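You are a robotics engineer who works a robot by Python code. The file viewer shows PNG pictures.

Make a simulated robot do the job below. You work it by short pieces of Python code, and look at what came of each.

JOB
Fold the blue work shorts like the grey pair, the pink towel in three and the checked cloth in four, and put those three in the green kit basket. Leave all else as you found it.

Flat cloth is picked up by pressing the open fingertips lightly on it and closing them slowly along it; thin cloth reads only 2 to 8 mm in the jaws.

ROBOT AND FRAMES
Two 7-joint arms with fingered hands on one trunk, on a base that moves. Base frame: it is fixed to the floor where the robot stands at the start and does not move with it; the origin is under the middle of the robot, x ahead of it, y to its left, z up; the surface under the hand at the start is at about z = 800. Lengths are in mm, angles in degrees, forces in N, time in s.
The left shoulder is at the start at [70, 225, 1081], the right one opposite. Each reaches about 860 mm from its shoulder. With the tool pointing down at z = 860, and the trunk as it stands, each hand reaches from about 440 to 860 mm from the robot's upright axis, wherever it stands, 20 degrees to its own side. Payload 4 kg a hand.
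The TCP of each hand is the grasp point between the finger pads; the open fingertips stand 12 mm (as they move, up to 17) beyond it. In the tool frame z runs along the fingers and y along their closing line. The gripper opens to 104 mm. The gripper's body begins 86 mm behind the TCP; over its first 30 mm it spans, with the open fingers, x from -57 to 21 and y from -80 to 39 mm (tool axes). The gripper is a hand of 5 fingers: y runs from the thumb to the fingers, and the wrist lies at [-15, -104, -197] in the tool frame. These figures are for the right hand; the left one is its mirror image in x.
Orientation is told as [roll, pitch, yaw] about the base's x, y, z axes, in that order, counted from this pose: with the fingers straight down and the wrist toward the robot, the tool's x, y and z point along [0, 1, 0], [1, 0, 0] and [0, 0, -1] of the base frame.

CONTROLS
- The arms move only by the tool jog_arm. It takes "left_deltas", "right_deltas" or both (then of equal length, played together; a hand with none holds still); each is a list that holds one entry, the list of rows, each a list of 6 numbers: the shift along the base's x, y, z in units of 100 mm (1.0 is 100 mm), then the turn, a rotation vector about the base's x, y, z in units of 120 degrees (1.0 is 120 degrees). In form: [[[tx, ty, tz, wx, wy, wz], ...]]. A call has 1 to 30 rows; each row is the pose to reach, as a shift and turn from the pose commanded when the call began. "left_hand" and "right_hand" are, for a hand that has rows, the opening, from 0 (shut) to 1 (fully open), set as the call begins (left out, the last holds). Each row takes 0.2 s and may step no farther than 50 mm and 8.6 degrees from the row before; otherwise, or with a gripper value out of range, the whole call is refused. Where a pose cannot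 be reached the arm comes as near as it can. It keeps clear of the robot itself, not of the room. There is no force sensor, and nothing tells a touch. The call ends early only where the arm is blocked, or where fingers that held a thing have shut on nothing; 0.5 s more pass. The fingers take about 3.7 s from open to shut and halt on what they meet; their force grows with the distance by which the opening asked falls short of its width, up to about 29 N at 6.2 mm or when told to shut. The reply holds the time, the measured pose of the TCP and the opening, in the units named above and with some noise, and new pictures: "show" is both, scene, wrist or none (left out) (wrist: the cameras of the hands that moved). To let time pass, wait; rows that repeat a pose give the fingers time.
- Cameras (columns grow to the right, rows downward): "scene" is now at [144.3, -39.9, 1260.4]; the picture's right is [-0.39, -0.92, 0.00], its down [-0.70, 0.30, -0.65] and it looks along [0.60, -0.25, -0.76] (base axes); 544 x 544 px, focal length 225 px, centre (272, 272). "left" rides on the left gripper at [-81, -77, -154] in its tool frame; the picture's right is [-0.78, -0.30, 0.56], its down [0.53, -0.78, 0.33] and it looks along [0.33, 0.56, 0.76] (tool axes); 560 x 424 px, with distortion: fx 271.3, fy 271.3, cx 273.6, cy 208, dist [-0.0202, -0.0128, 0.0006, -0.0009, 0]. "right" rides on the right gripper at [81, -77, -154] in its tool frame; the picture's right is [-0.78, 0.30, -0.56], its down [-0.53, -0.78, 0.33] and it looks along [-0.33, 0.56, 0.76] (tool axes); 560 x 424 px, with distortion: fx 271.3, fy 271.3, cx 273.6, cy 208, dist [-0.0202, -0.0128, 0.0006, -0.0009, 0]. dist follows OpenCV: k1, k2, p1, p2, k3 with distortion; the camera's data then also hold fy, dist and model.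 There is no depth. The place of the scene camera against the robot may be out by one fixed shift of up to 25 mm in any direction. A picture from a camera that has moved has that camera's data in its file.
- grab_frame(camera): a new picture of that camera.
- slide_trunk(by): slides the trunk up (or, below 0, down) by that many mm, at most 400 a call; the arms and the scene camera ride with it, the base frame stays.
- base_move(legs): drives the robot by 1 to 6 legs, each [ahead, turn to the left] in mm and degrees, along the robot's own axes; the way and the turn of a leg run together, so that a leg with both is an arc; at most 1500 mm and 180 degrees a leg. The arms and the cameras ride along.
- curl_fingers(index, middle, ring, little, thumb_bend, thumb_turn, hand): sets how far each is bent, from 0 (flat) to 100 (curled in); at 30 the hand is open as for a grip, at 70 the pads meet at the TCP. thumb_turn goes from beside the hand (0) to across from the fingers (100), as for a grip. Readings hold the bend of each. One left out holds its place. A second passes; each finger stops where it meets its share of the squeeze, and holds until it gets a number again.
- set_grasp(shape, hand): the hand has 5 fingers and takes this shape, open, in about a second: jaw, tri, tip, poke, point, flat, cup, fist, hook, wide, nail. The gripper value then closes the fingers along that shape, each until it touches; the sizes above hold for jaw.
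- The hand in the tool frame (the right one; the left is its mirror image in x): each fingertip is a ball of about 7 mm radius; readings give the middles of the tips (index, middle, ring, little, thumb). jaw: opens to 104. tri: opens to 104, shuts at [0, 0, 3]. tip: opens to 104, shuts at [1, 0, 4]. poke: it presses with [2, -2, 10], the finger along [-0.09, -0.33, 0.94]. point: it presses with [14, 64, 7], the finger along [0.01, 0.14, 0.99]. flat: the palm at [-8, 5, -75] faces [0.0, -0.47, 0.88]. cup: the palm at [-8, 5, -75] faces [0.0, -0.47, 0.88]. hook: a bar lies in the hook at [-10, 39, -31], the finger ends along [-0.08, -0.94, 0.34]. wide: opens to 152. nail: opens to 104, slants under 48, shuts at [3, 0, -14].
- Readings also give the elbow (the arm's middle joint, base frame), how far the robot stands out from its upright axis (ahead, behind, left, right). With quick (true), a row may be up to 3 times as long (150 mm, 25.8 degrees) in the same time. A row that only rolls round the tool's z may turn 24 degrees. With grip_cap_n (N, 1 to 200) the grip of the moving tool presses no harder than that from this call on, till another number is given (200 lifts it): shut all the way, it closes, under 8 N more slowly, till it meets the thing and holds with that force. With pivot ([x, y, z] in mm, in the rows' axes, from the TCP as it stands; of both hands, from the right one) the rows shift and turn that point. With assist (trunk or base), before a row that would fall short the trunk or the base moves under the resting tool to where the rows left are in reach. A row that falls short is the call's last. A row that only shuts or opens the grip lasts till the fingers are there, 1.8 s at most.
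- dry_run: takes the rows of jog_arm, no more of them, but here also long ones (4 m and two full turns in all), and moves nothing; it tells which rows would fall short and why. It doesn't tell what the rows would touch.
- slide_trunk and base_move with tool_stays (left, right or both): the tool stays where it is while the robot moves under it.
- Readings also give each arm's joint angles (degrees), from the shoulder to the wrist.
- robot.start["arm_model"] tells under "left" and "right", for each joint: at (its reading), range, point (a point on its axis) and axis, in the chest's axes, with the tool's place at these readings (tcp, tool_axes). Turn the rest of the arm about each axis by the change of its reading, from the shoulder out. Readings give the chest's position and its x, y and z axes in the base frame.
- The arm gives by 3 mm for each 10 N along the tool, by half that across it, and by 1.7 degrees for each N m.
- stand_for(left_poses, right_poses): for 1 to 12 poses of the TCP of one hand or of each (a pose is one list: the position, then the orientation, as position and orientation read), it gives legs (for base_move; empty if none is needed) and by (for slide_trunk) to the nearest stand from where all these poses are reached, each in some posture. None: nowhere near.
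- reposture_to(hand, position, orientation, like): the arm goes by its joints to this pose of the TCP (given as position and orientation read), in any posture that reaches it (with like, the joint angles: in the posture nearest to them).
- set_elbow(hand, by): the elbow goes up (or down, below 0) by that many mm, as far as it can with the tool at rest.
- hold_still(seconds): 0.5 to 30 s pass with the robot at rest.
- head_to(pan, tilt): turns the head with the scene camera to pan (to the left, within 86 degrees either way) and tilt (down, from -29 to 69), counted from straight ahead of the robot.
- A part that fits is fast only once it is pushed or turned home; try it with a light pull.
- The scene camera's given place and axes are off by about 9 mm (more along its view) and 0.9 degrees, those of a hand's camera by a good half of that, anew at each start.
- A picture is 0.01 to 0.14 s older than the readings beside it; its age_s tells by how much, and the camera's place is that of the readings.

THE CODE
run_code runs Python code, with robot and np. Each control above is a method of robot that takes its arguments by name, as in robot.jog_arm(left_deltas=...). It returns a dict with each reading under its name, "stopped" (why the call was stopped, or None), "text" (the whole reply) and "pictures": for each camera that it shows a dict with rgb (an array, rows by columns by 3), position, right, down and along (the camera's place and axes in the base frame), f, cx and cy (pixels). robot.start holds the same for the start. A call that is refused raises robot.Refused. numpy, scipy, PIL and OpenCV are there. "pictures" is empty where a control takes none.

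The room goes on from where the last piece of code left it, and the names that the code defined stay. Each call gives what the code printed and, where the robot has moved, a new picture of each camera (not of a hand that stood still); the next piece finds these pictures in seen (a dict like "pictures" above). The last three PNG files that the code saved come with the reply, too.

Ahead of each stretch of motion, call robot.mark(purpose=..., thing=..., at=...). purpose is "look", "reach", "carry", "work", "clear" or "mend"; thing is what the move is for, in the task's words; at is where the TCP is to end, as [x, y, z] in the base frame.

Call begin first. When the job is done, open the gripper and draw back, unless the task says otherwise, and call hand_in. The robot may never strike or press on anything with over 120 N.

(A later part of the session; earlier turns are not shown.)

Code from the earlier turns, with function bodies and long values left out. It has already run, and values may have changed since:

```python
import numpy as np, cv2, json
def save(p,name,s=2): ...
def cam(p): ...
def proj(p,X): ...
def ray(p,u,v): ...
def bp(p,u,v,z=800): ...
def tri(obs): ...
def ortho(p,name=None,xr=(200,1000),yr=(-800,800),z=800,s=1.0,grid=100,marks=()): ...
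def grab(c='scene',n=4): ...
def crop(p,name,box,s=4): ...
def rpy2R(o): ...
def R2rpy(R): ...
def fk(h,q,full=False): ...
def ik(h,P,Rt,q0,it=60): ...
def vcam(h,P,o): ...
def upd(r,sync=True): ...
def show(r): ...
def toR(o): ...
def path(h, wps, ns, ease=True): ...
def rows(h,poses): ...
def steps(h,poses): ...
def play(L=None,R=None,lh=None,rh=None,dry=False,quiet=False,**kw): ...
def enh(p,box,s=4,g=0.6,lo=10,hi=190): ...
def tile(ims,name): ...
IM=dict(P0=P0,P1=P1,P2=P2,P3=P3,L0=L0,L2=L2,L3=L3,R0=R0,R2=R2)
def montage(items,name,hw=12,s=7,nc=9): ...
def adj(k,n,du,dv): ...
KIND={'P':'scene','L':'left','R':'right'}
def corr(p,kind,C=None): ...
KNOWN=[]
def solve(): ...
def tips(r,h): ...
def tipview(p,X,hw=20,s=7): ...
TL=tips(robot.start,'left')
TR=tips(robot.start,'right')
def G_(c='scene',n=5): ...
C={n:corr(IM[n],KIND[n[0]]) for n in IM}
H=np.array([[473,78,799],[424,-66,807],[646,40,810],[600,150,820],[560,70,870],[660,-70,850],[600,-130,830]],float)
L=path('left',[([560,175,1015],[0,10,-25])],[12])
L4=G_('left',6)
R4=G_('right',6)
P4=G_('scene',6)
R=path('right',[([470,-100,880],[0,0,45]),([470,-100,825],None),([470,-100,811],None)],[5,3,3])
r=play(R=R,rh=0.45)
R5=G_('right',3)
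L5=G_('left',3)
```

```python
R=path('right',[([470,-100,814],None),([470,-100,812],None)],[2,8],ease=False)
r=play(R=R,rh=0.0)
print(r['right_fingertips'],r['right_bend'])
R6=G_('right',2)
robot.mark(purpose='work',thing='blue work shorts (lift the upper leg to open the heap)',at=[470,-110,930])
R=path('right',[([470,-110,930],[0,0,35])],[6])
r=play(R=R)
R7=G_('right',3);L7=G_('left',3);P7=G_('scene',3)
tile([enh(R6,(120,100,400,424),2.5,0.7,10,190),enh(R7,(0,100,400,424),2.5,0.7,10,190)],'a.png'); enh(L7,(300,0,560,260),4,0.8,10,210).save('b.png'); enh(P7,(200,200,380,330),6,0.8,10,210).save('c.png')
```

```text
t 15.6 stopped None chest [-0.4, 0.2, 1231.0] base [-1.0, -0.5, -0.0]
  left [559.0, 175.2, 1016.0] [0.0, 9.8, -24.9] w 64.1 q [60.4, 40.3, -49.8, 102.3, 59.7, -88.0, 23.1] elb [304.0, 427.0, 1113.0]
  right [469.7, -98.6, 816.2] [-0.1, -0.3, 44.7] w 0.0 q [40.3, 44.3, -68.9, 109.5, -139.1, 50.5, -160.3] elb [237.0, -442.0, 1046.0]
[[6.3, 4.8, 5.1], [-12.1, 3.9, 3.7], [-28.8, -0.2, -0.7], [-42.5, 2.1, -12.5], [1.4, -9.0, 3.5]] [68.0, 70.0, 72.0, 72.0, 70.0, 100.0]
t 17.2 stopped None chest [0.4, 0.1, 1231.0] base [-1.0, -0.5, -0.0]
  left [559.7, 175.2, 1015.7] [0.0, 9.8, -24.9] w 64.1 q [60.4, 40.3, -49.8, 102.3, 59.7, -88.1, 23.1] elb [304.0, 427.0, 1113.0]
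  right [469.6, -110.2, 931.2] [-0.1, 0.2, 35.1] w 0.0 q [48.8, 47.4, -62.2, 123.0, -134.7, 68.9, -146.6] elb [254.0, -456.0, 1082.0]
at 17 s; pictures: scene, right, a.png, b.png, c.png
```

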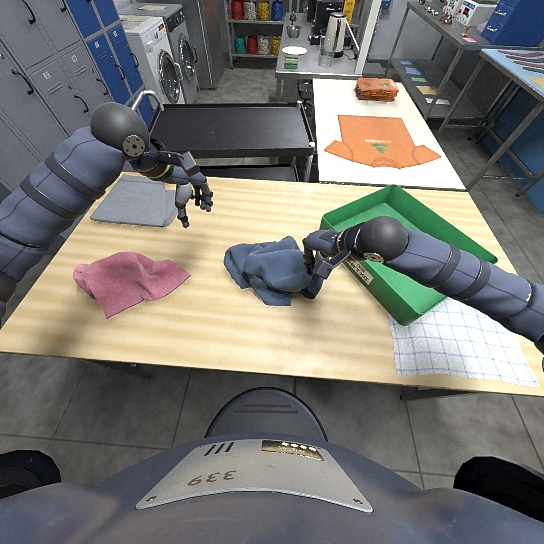

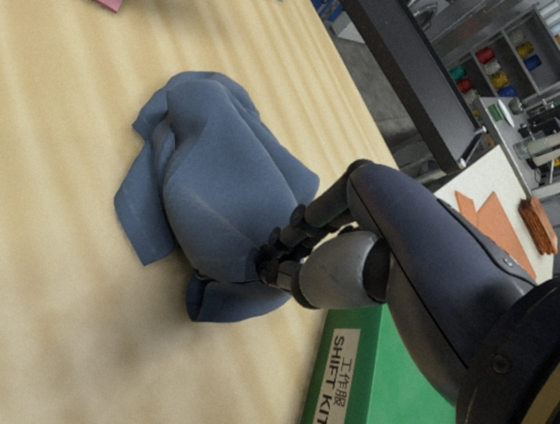

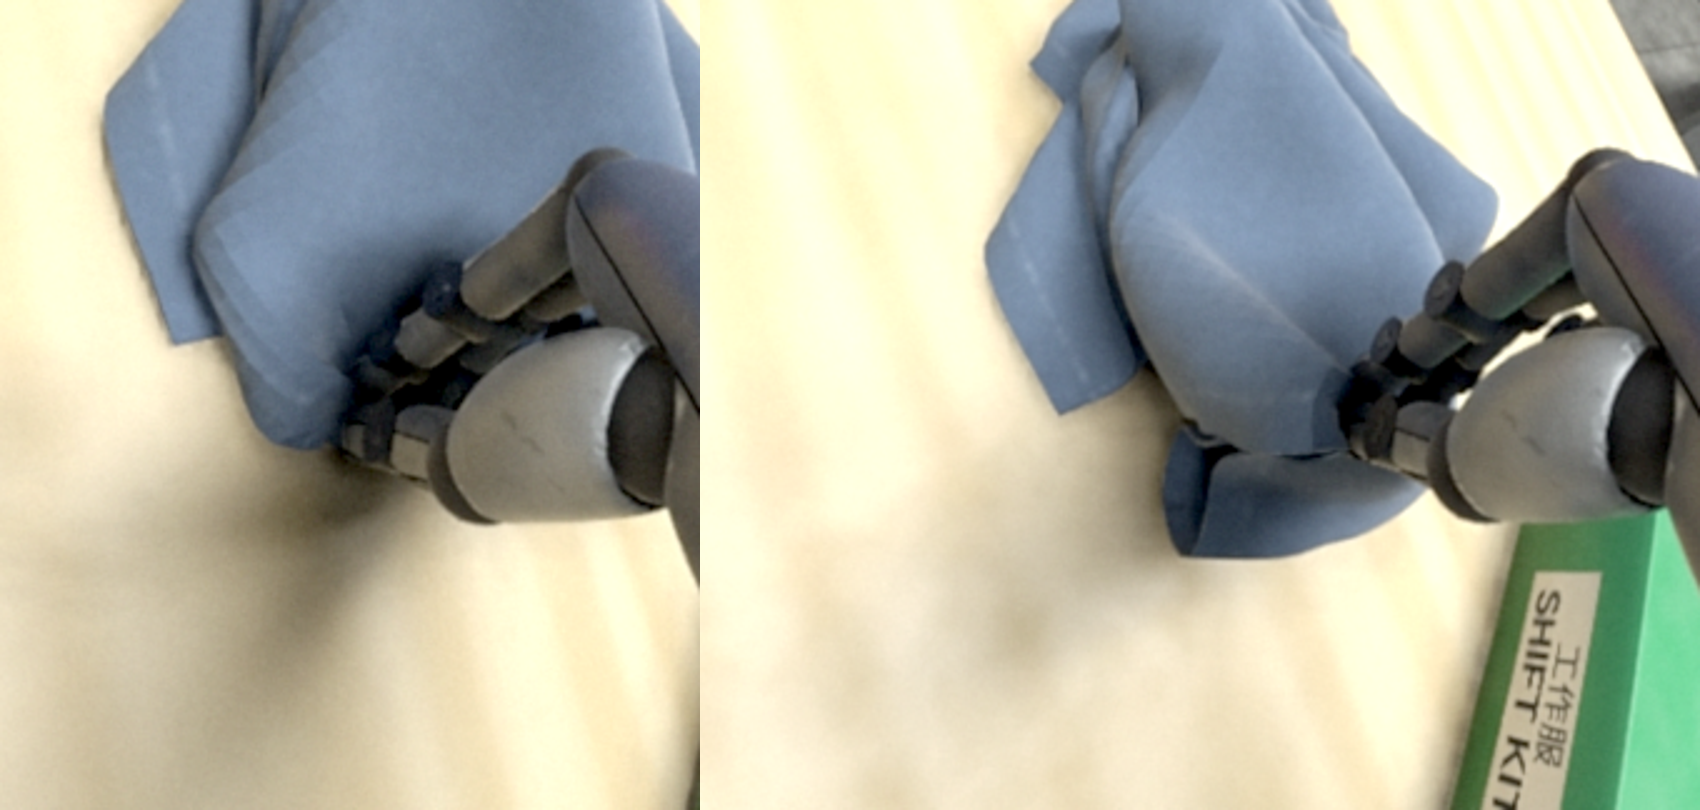

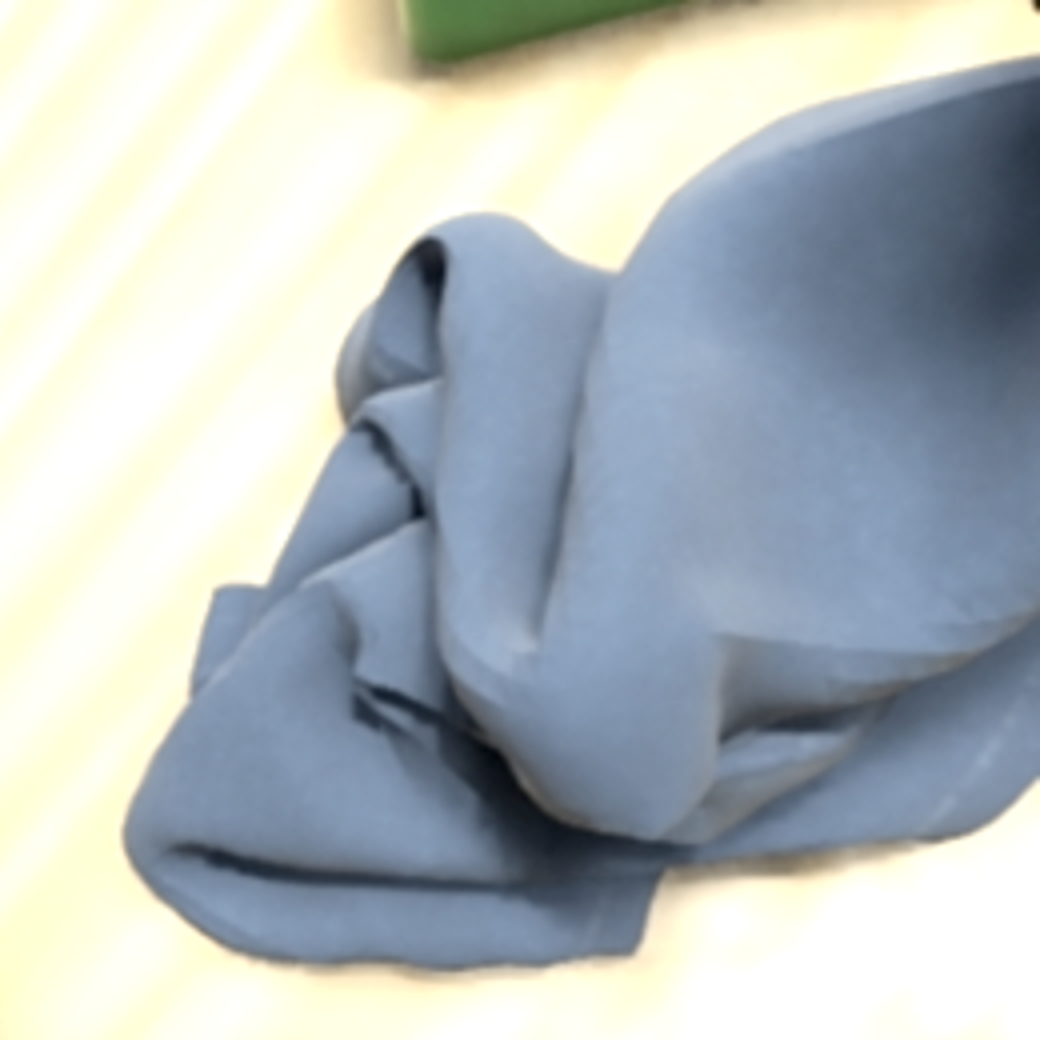

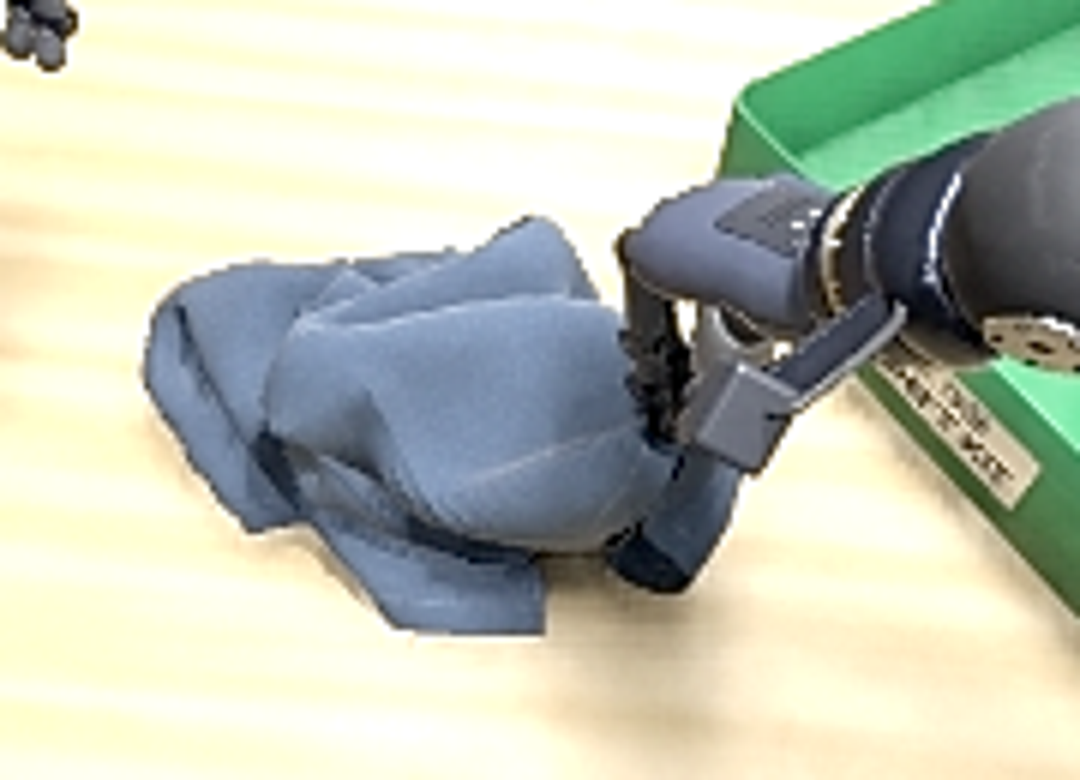

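```python
R=path('right',[([490,-140,1080],[0,-10,25])],[7])
r=play(R=R)
R8=G_('right',3);L8=G_('left',3);P8=G_('scene',4)
enh(R8,(0,50,360,424),2.8,0.7,10,190).save('a.png'); enh(L8,(280,0,560,280),3.6,0.8,10,210).save('b.png'); enh(P8,(200,170,380,330),6,0.8,10,210).save('c.png')
```

```text
t 19.5 stopped None chest [0.2, 0.0, 1231.0] base [-1.0, -0.5, -0.0]
  left [559.6, 175.0, 1015.7] [0.0, 9.8, -24.9] w 64.1 q [60.4, 40.3, -49.8, 102.3, 59.7, -88.1, 23.1] elb [304.0, 427.0, 1113.0]
  right [489.7, -140.1, 1081.6] [0.0, -10.0, 24.8] w 0.0 q [61.0, 52.4, -50.7, 130.9, -126.4, 78.8, -136.6] elb [263.0, -477.0, 1139.0]
at 20 s; pictures: scene, right, a.png, b.png, c.png
```

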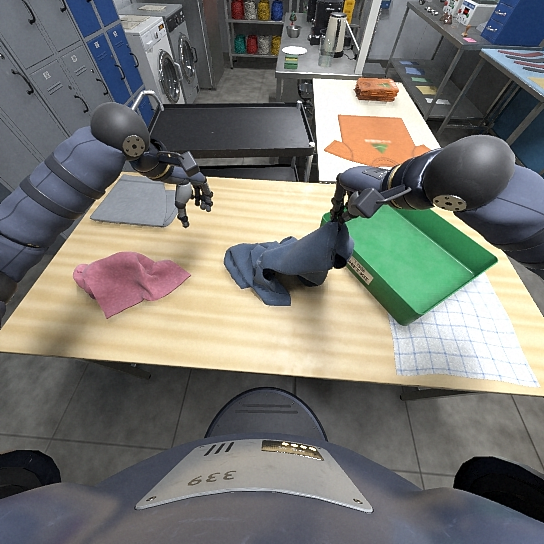

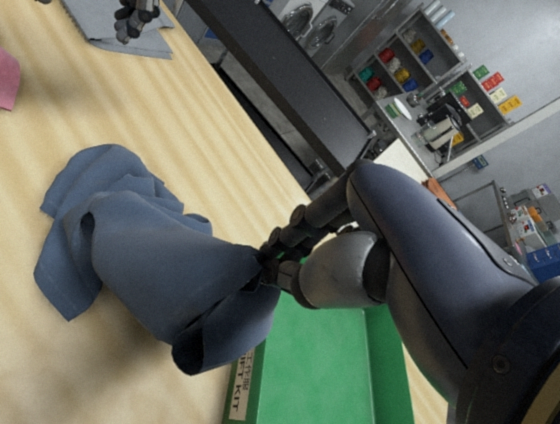

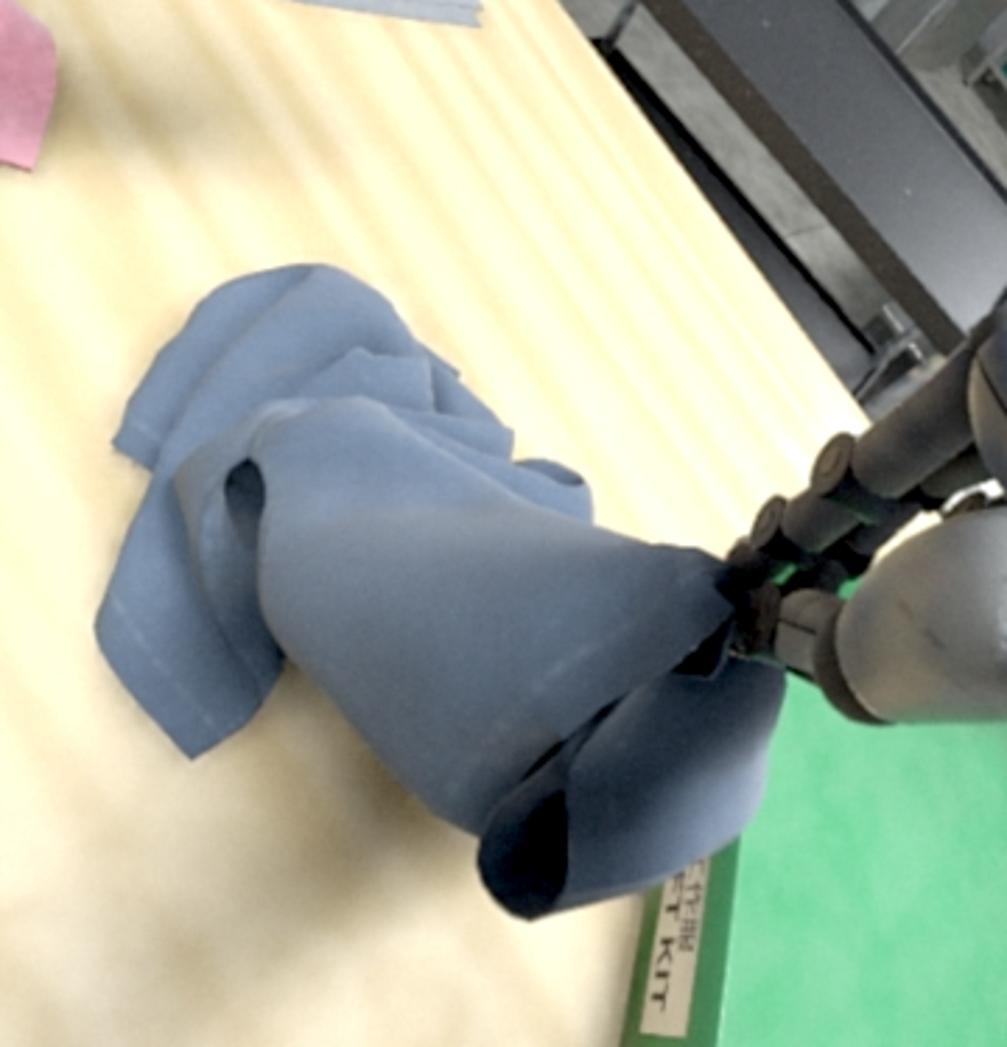

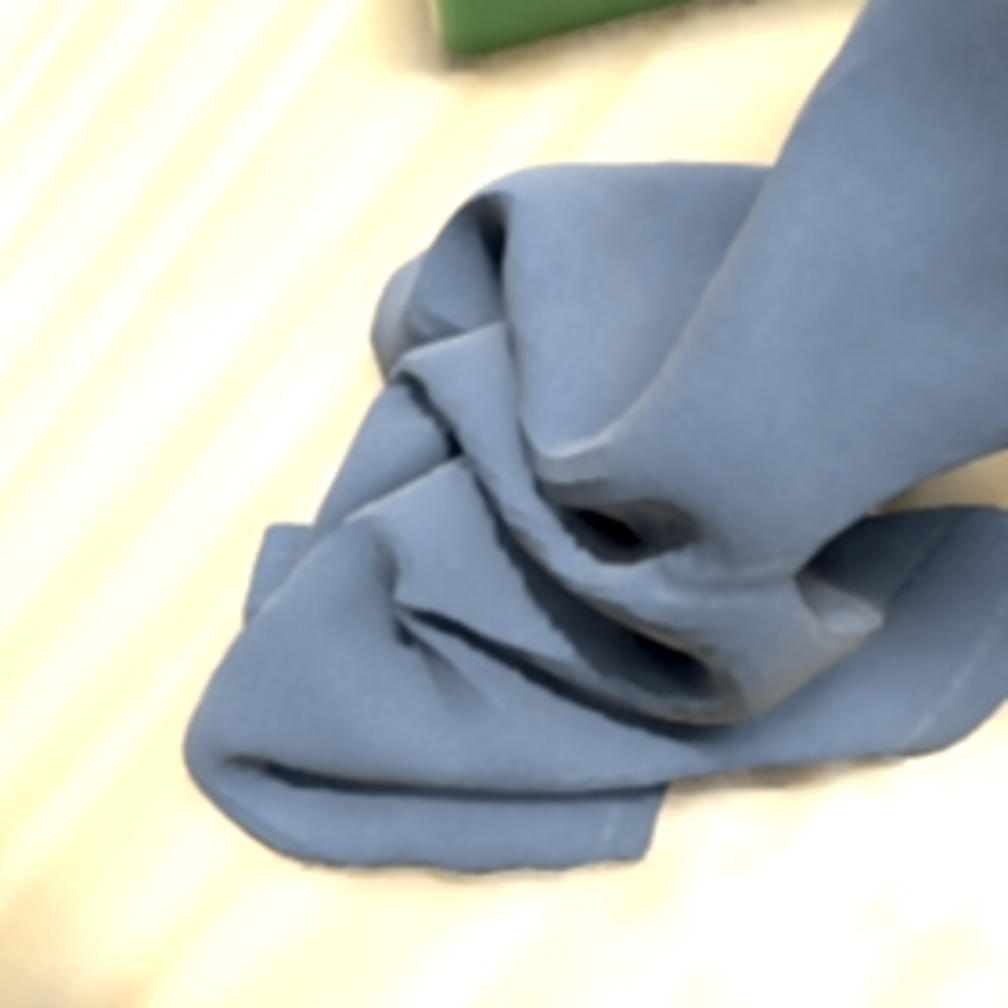

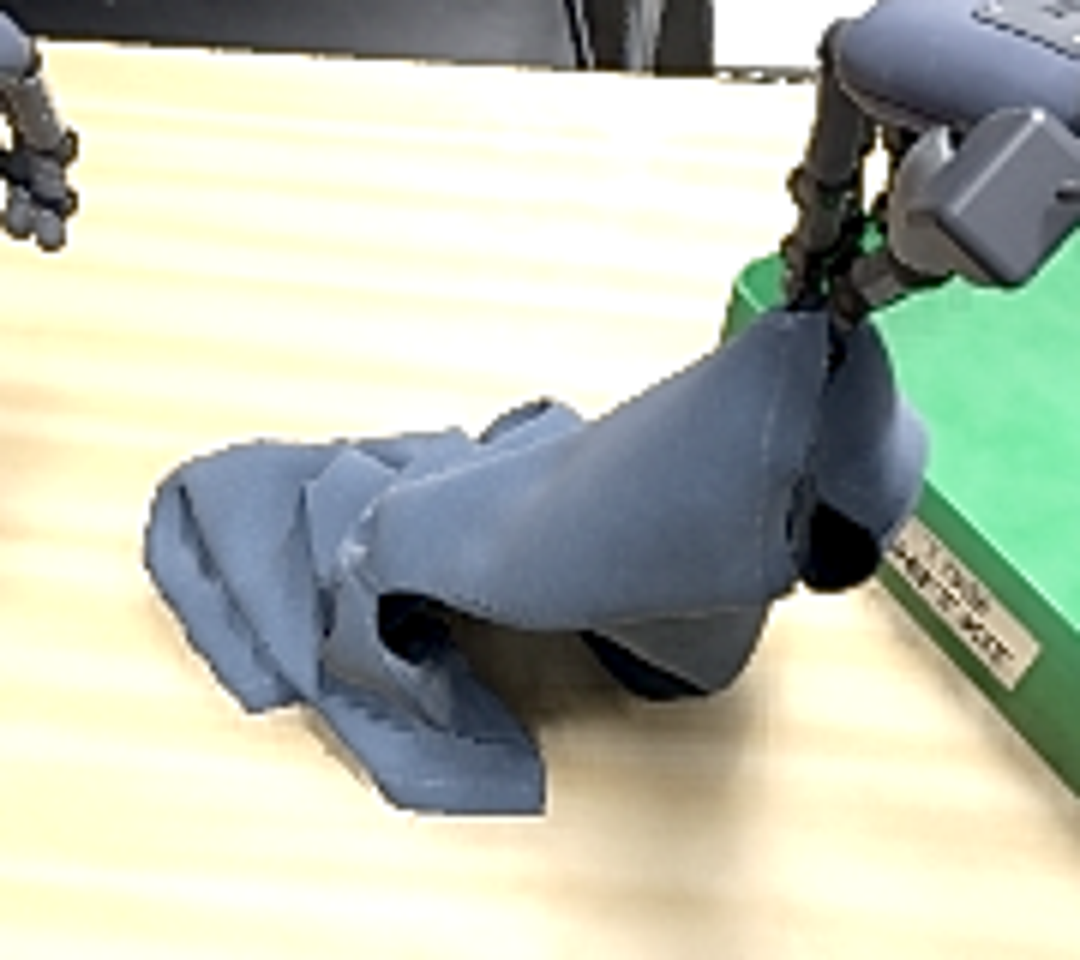

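```python
ortho(L8,'a.png',xr=(380,700),yr=(-120,220),z=803,s=3,grid=50)
ortho(R8,'b.png',xr=(380,700),yr=(-120,220),z=803,s=3,grid=50)
print(tri([(L8,280+642/3.6,861/3.6),(R8,112/2.8,50+443/2.8),(P8,200+247/6,170+712/6)]))
```

```text
(array([471.71968255,  80.15364395, 803.88441642]), [array([-0.5, -0. ]), array([-0.5, -0.4]), array([0.3, 0.1])])
at 20 s; pictures: a.png, b.png
```

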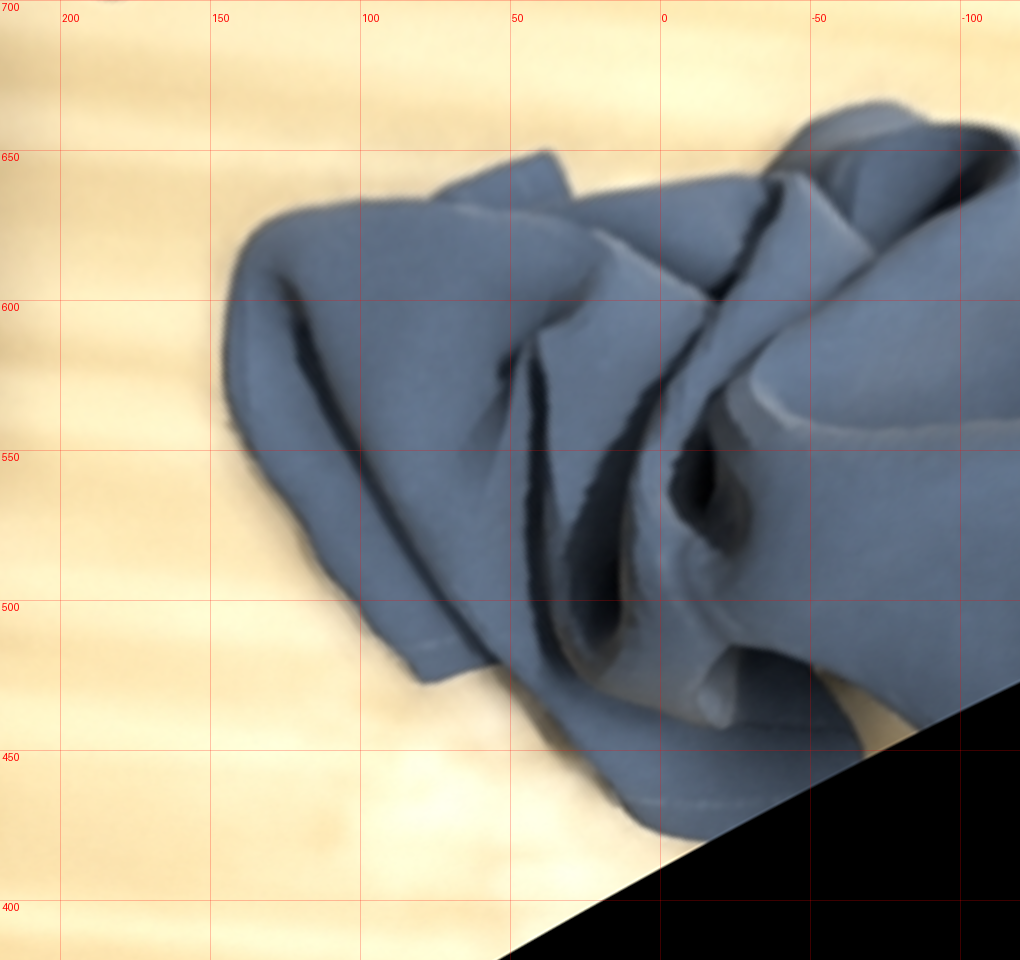

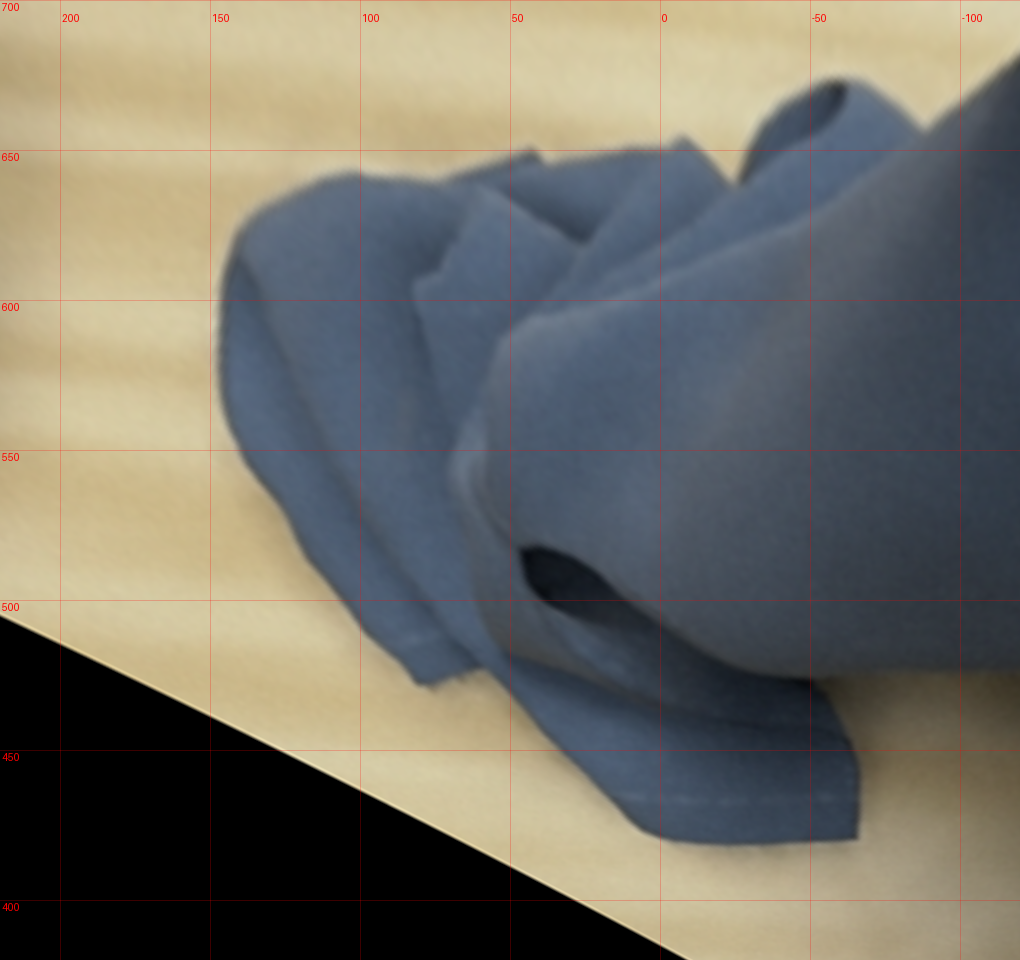

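```python
robot.mark(purpose='reach',thing='blue work shorts (hem corner of the lower leg)',at=[483,90,813])
L=path('left',[([478,98,870],[0,0,-53]),([483,90,825],None),([483,90,813],None)],[6,3,3])
print(steps('left',L))
r=play(L=L,lh=0.3)
print(r['left_fingertips'],r['left_bend'], tips(r,'left').round(1))
L9=G_('left',3);R9=G_('right',3)
enh(L9,(160,120,460,400),3.4,0.8,10,210).save('a.png')
```

```text
(np.float64(41.70590901558609), np.float64(5.3033034641882155))
t 22.5 stopped None chest [0.1, 0.0, 1231.2] base [-1.0, -0.5, -0.0]
  left [482.6, 89.8, 814.9] [0.0, 0.0, -53.1] w 31.3 q [36.8, 39.9, -60.8, 104.2, 50.1, -53.0, 0.7] elb [236.0, 423.0, 1025.0]
  right [489.6, -140.0, 1081.0] [0.0, -9.9, 24.9] w 0.0 q [61.0, 52.3, -50.8, 130.8, -126.5, 78.7, -136.7] elb [263.0, -477.0, 1139.0]
[[-5.6, 22.5, 3.3], [10.5, 22.0, 4.0], [26.7, 22.8, 0.1], [42.7, 24.8, -12.5], [0.1, -22.8, 3.5]] [59.0, 58.0, 58.0, 58.0, 58.0, 100.0] [[491.6  68.4 811.6]
 [504.2  78.5 810.9]
 [517.6  87.6 814.8]
 [531.6  95.6 827.4]
 [469.  108.1 811.4]]
at 22 s; pictures: scene, left, a.png
```

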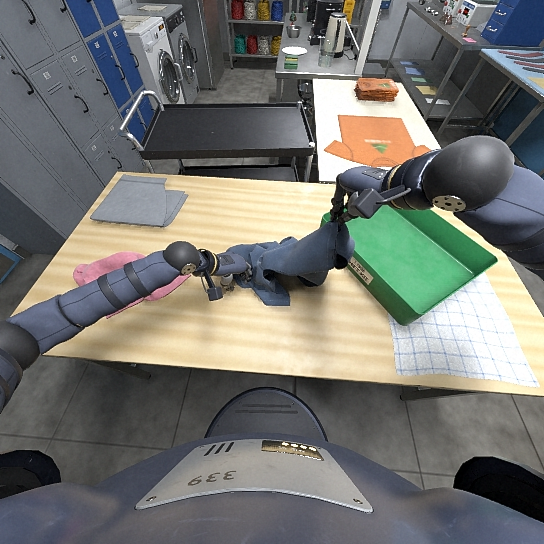

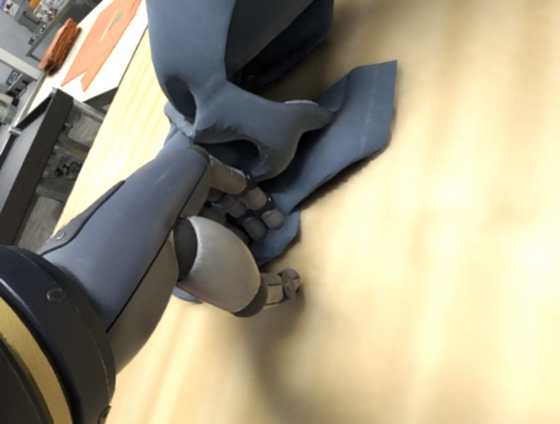

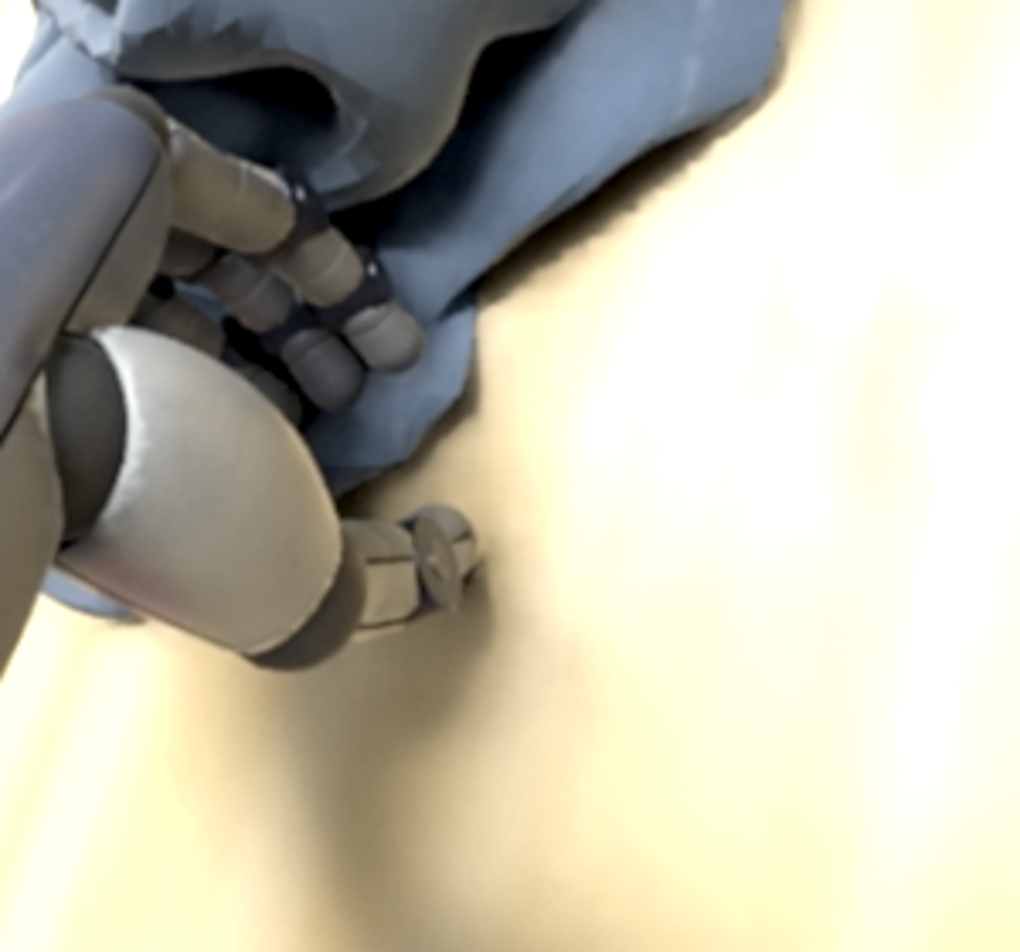

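```python
L=path('left',[([483,90,812],None),([483,90,812],None)],[2,5],ease=False)
r=play(L=L,lh=0.0)
print(r['left_fingertips'],r['left_bend'])
L10=G_('left',2)
robot.mark(purpose='work',thing='blue work shorts (lift both legs to open the heap)',at=[490,150,940])
L=path('left',[([483,105,860],None),([490,150,940],[0,-5,-45])],[3,4])
r=play(L=L)
L11=G_('left',3);P11=G_('scene',3)
tile([enh(L10,(200,140,400,340),3.4,0.8,10,210),enh(L11,(180,40,480,340),3,0.8,10,210)],'a.png')
```

```text
t 25.6 stopped None chest [0.0, -0.1, 1231.2] base [-1.0, -0.5, -0.0]
  left [482.5, 90.1, 813.7] [0.0, 0.1, -53.0] w 0.0 q [36.6, 39.9, -60.8, 104.1, 50.0, -52.9, 0.8] elb [236.0, 423.0, 1025.0]
  right [489.5, -140.1, 1081.1] [0.0, -9.9, 24.9] w 0.0 q [61.0, 52.3, -50.8, 130.8, -126.5, 78.8, -136.7] elb [263.0, -477.0, 1139.0]
[[-5.7, 2.9, 3.4], [13.4, 3.2, 2.5], [28.0, -0.7, 0.0], [43.2, 2.6, -12.5], [2.8, 4.1, 2.3]] [70.0, 71.0, 72.0, 72.0, 70.0, 100.0]
t 27.5 stopped None chest [0.2, 0.0, 1231.2] base [-1.0, -0.5, -0.0]
  left [489.0, 150.4, 941.5] [-0.1, -5.2, -44.9] w 0.0 q [40.5, 53.7, -49.8, 119.2, 58.5, -58.5, 9.6] elb [215.0, 482.0, 1082.0]
  right [489.7, -140.0, 1080.9] [0.0, -9.9, 24.9] w 0.0 q [61.0, 52.3, -50.8, 130.8, -126.5, 78.7, -136.7] elb [263.0, -477.0, 1139.0]
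at 28 s; pictures: scene, left, a.png
```

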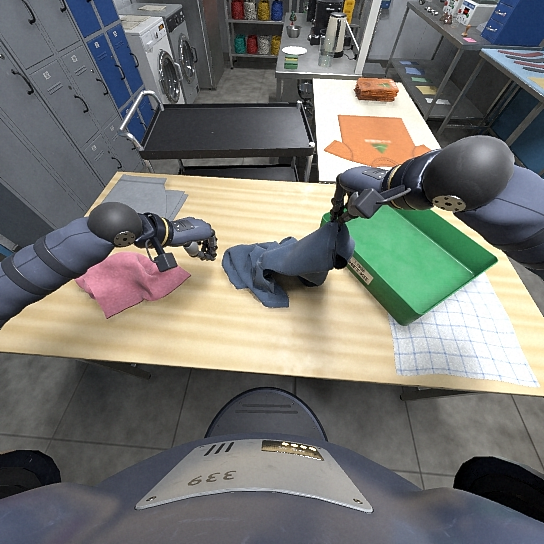

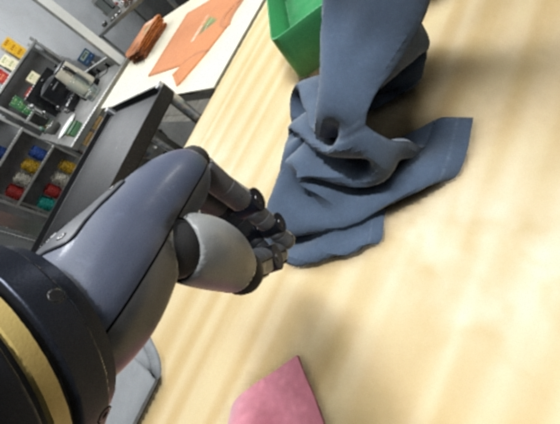

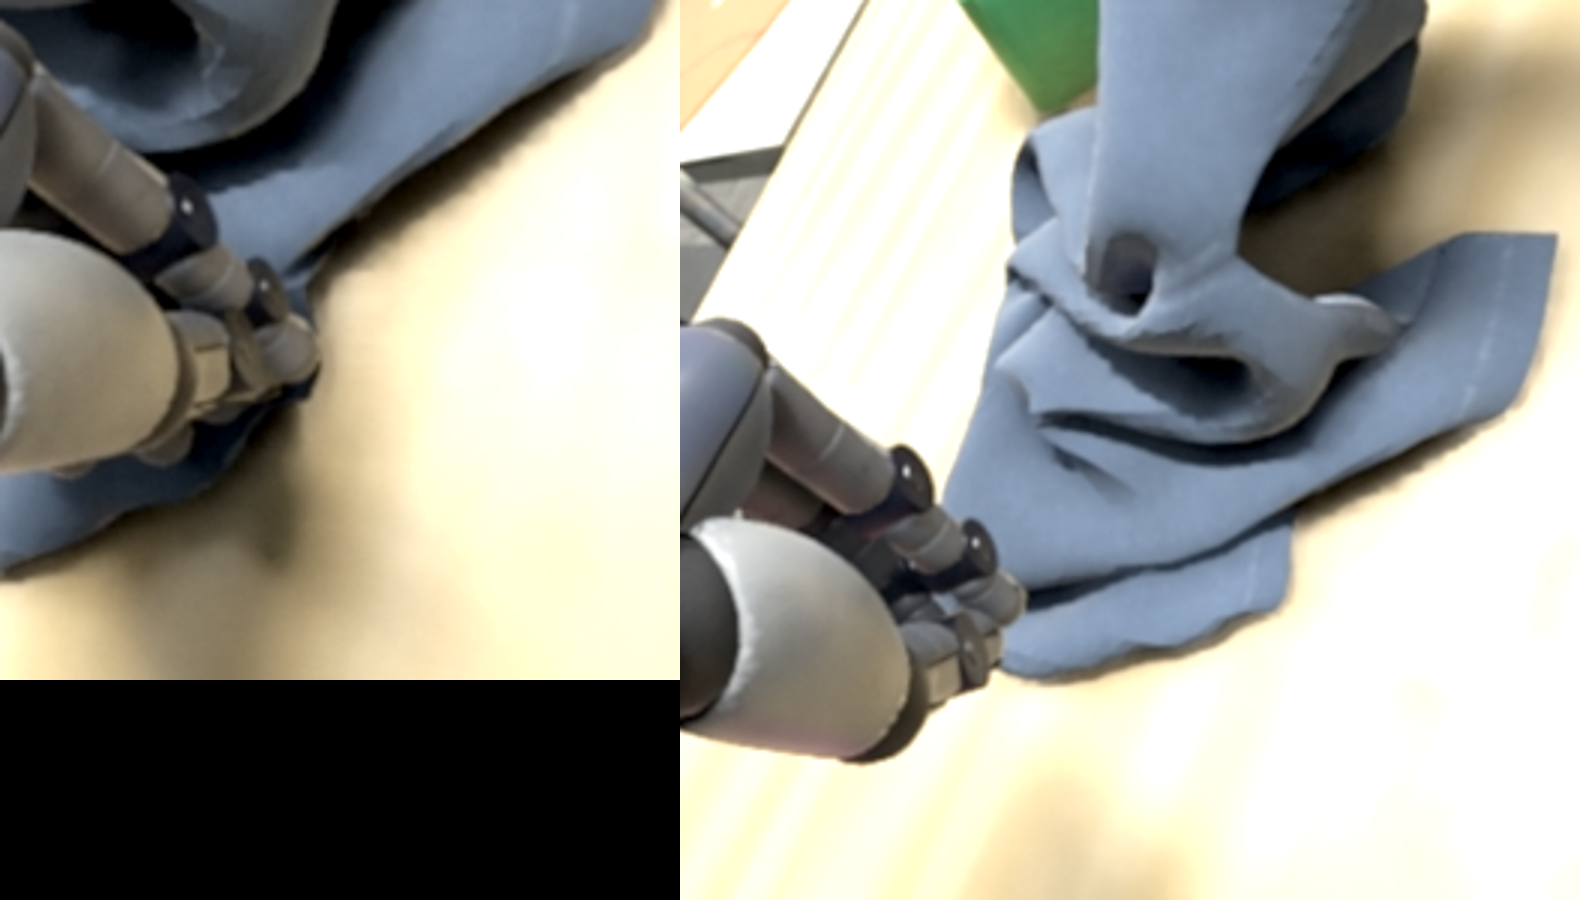

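```python
ortho(L11,'a.png',xr=(380,700),yr=(-120,220),z=805,s=3,grid=50)
enh(L11,(240,0,500,290),4,0.8,10,210).save('b.png')
enh(P11,(200,170,380,330),6,0.8,10,210).save('c.png')
```

```text
at 28 s; pictures: a.png, b.png, c.png
```

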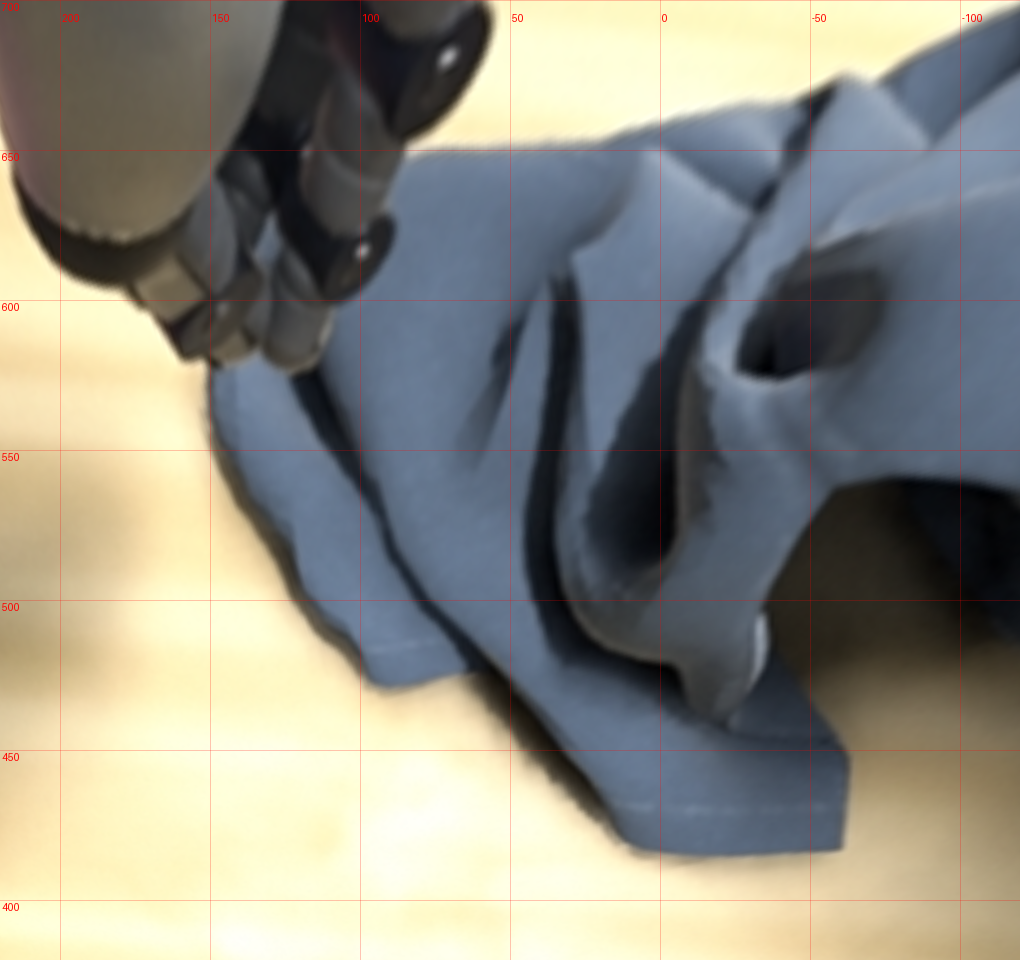

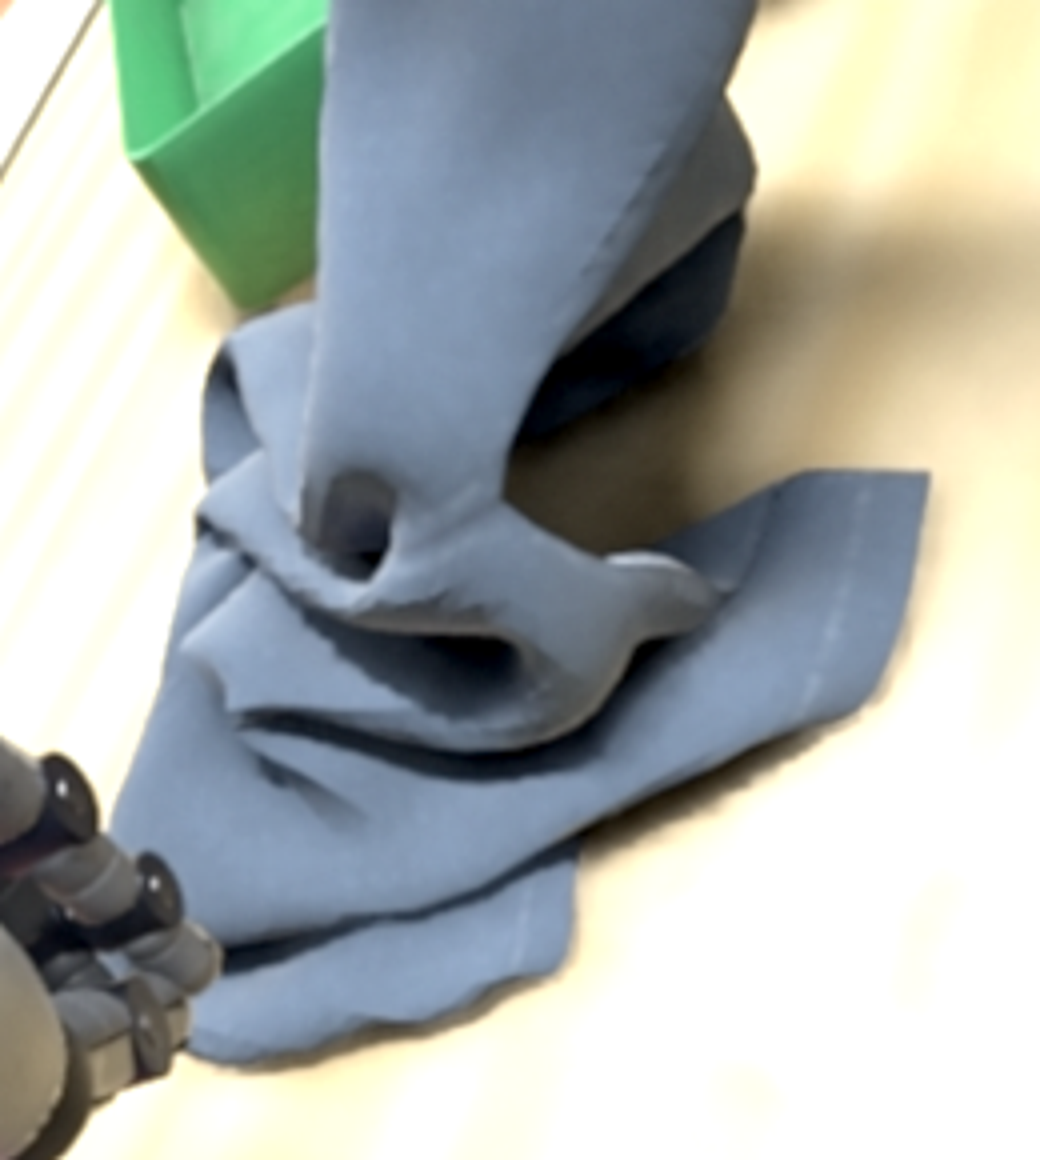

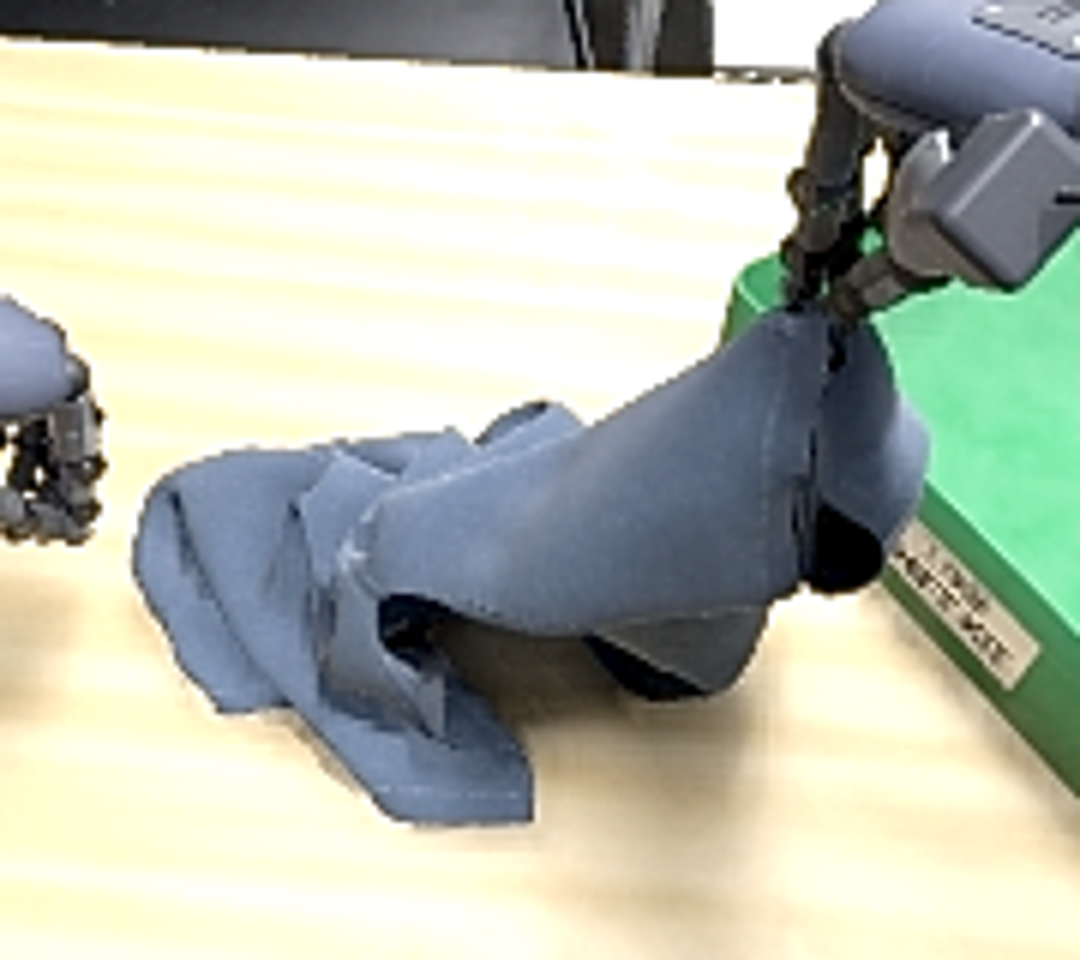

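```python
robot.mark(purpose='mend',thing='blue work shorts (hem corner of the lower leg, second try)',at=[514,99,812])
L=path('left',[([508,110,880],[0,0,5]),([514,99,830],[0,0,13]),([514,99,812],None)],[7,3,3])
print(steps('left',L))
r=play(L=L,lh=0.52)
print(r['left_fingertips'],r['left_bend'], tips(r,'left').round(1))
L9=G_('left',2)
L=path('left',[([514,99,812],None)],[8],ease=False)
r=play(L=L,lh=0.0)
print(r['left_fingertips'],r['left_bend'])
L10=G_('left',2)
tile([enh(L9,(180,140,400,360),3.4,0.8,10,210),enh(L10,(180,140,400,360),3.4,0.8,10,210)],'a.png')
```

```text
(np.float64(21.09891571437835), np.float64(7.64676787410153))
t 30.6 stopped None chest [-0.6, -0.3, 1231.3] base [-1.0, -0.5, -0.0]
  left [513.9, 98.3, 816.6] [-0.2, -0.4, 12.9] w 53.6 q [32.1, 25.2, -58.5, 104.4, 5.2, -87.0, 70.7] elb [241.0, 350.0, 978.0]
  right [489.0, -140.3, 1081.1] [0.0, -9.9, 24.9] w 0.0 q [60.9, 52.3, -50.8, 130.8, -126.5, 78.7, -136.7] elb [263.0, -477.0, 1139.0]
[[-5.9, 33.6, 3.7], [10.7, 33.3, 5.0], [26.6, 33.8, -0.2], [42.8, 35.2, -12.8], [-0.2, -35.3, 2.2]] [50.0, 49.0, 49.0, 49.0, 50.0, 100.0] [[548.  100.  813.2]
 [544.  116.2 811.8]
 [540.9 131.8 816.9]
 [538.6 147.9 829.5]
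 [479.6  90.2 814.2]]
t 35.0 stopped None chest [-1.0, -0.5, 1231.3] base [-1.0, -0.5, -0.0]
  left [514.0, 97.7, 818.2] [-0.4, -0.4, 12.8] w 1.4 q [32.1, 25.2, -58.4, 104.5, 5.3, -87.0, 70.7] elb [242.0, 350.0, 978.0]
  right [488.7, -140.4, 1081.4] [0.0, -10.0, 24.9] w 0.0 q [61.0, 52.3, -50.8, 130.8, -126.5, 78.7, -136.7] elb [263.0, -477.0, 1139.0]
[[-1.3, 9.6, 2.4], [12.0, 3.4, 3.7], [27.8, 1.3, -0.5], [43.3, 1.5, -12.9], [-2.6, -5.6, 1.1]] [68.0, 71.0, 71.0, 72.0, 68.0, 100.0]
at 35 s; pictures: scene, left, a.png
```

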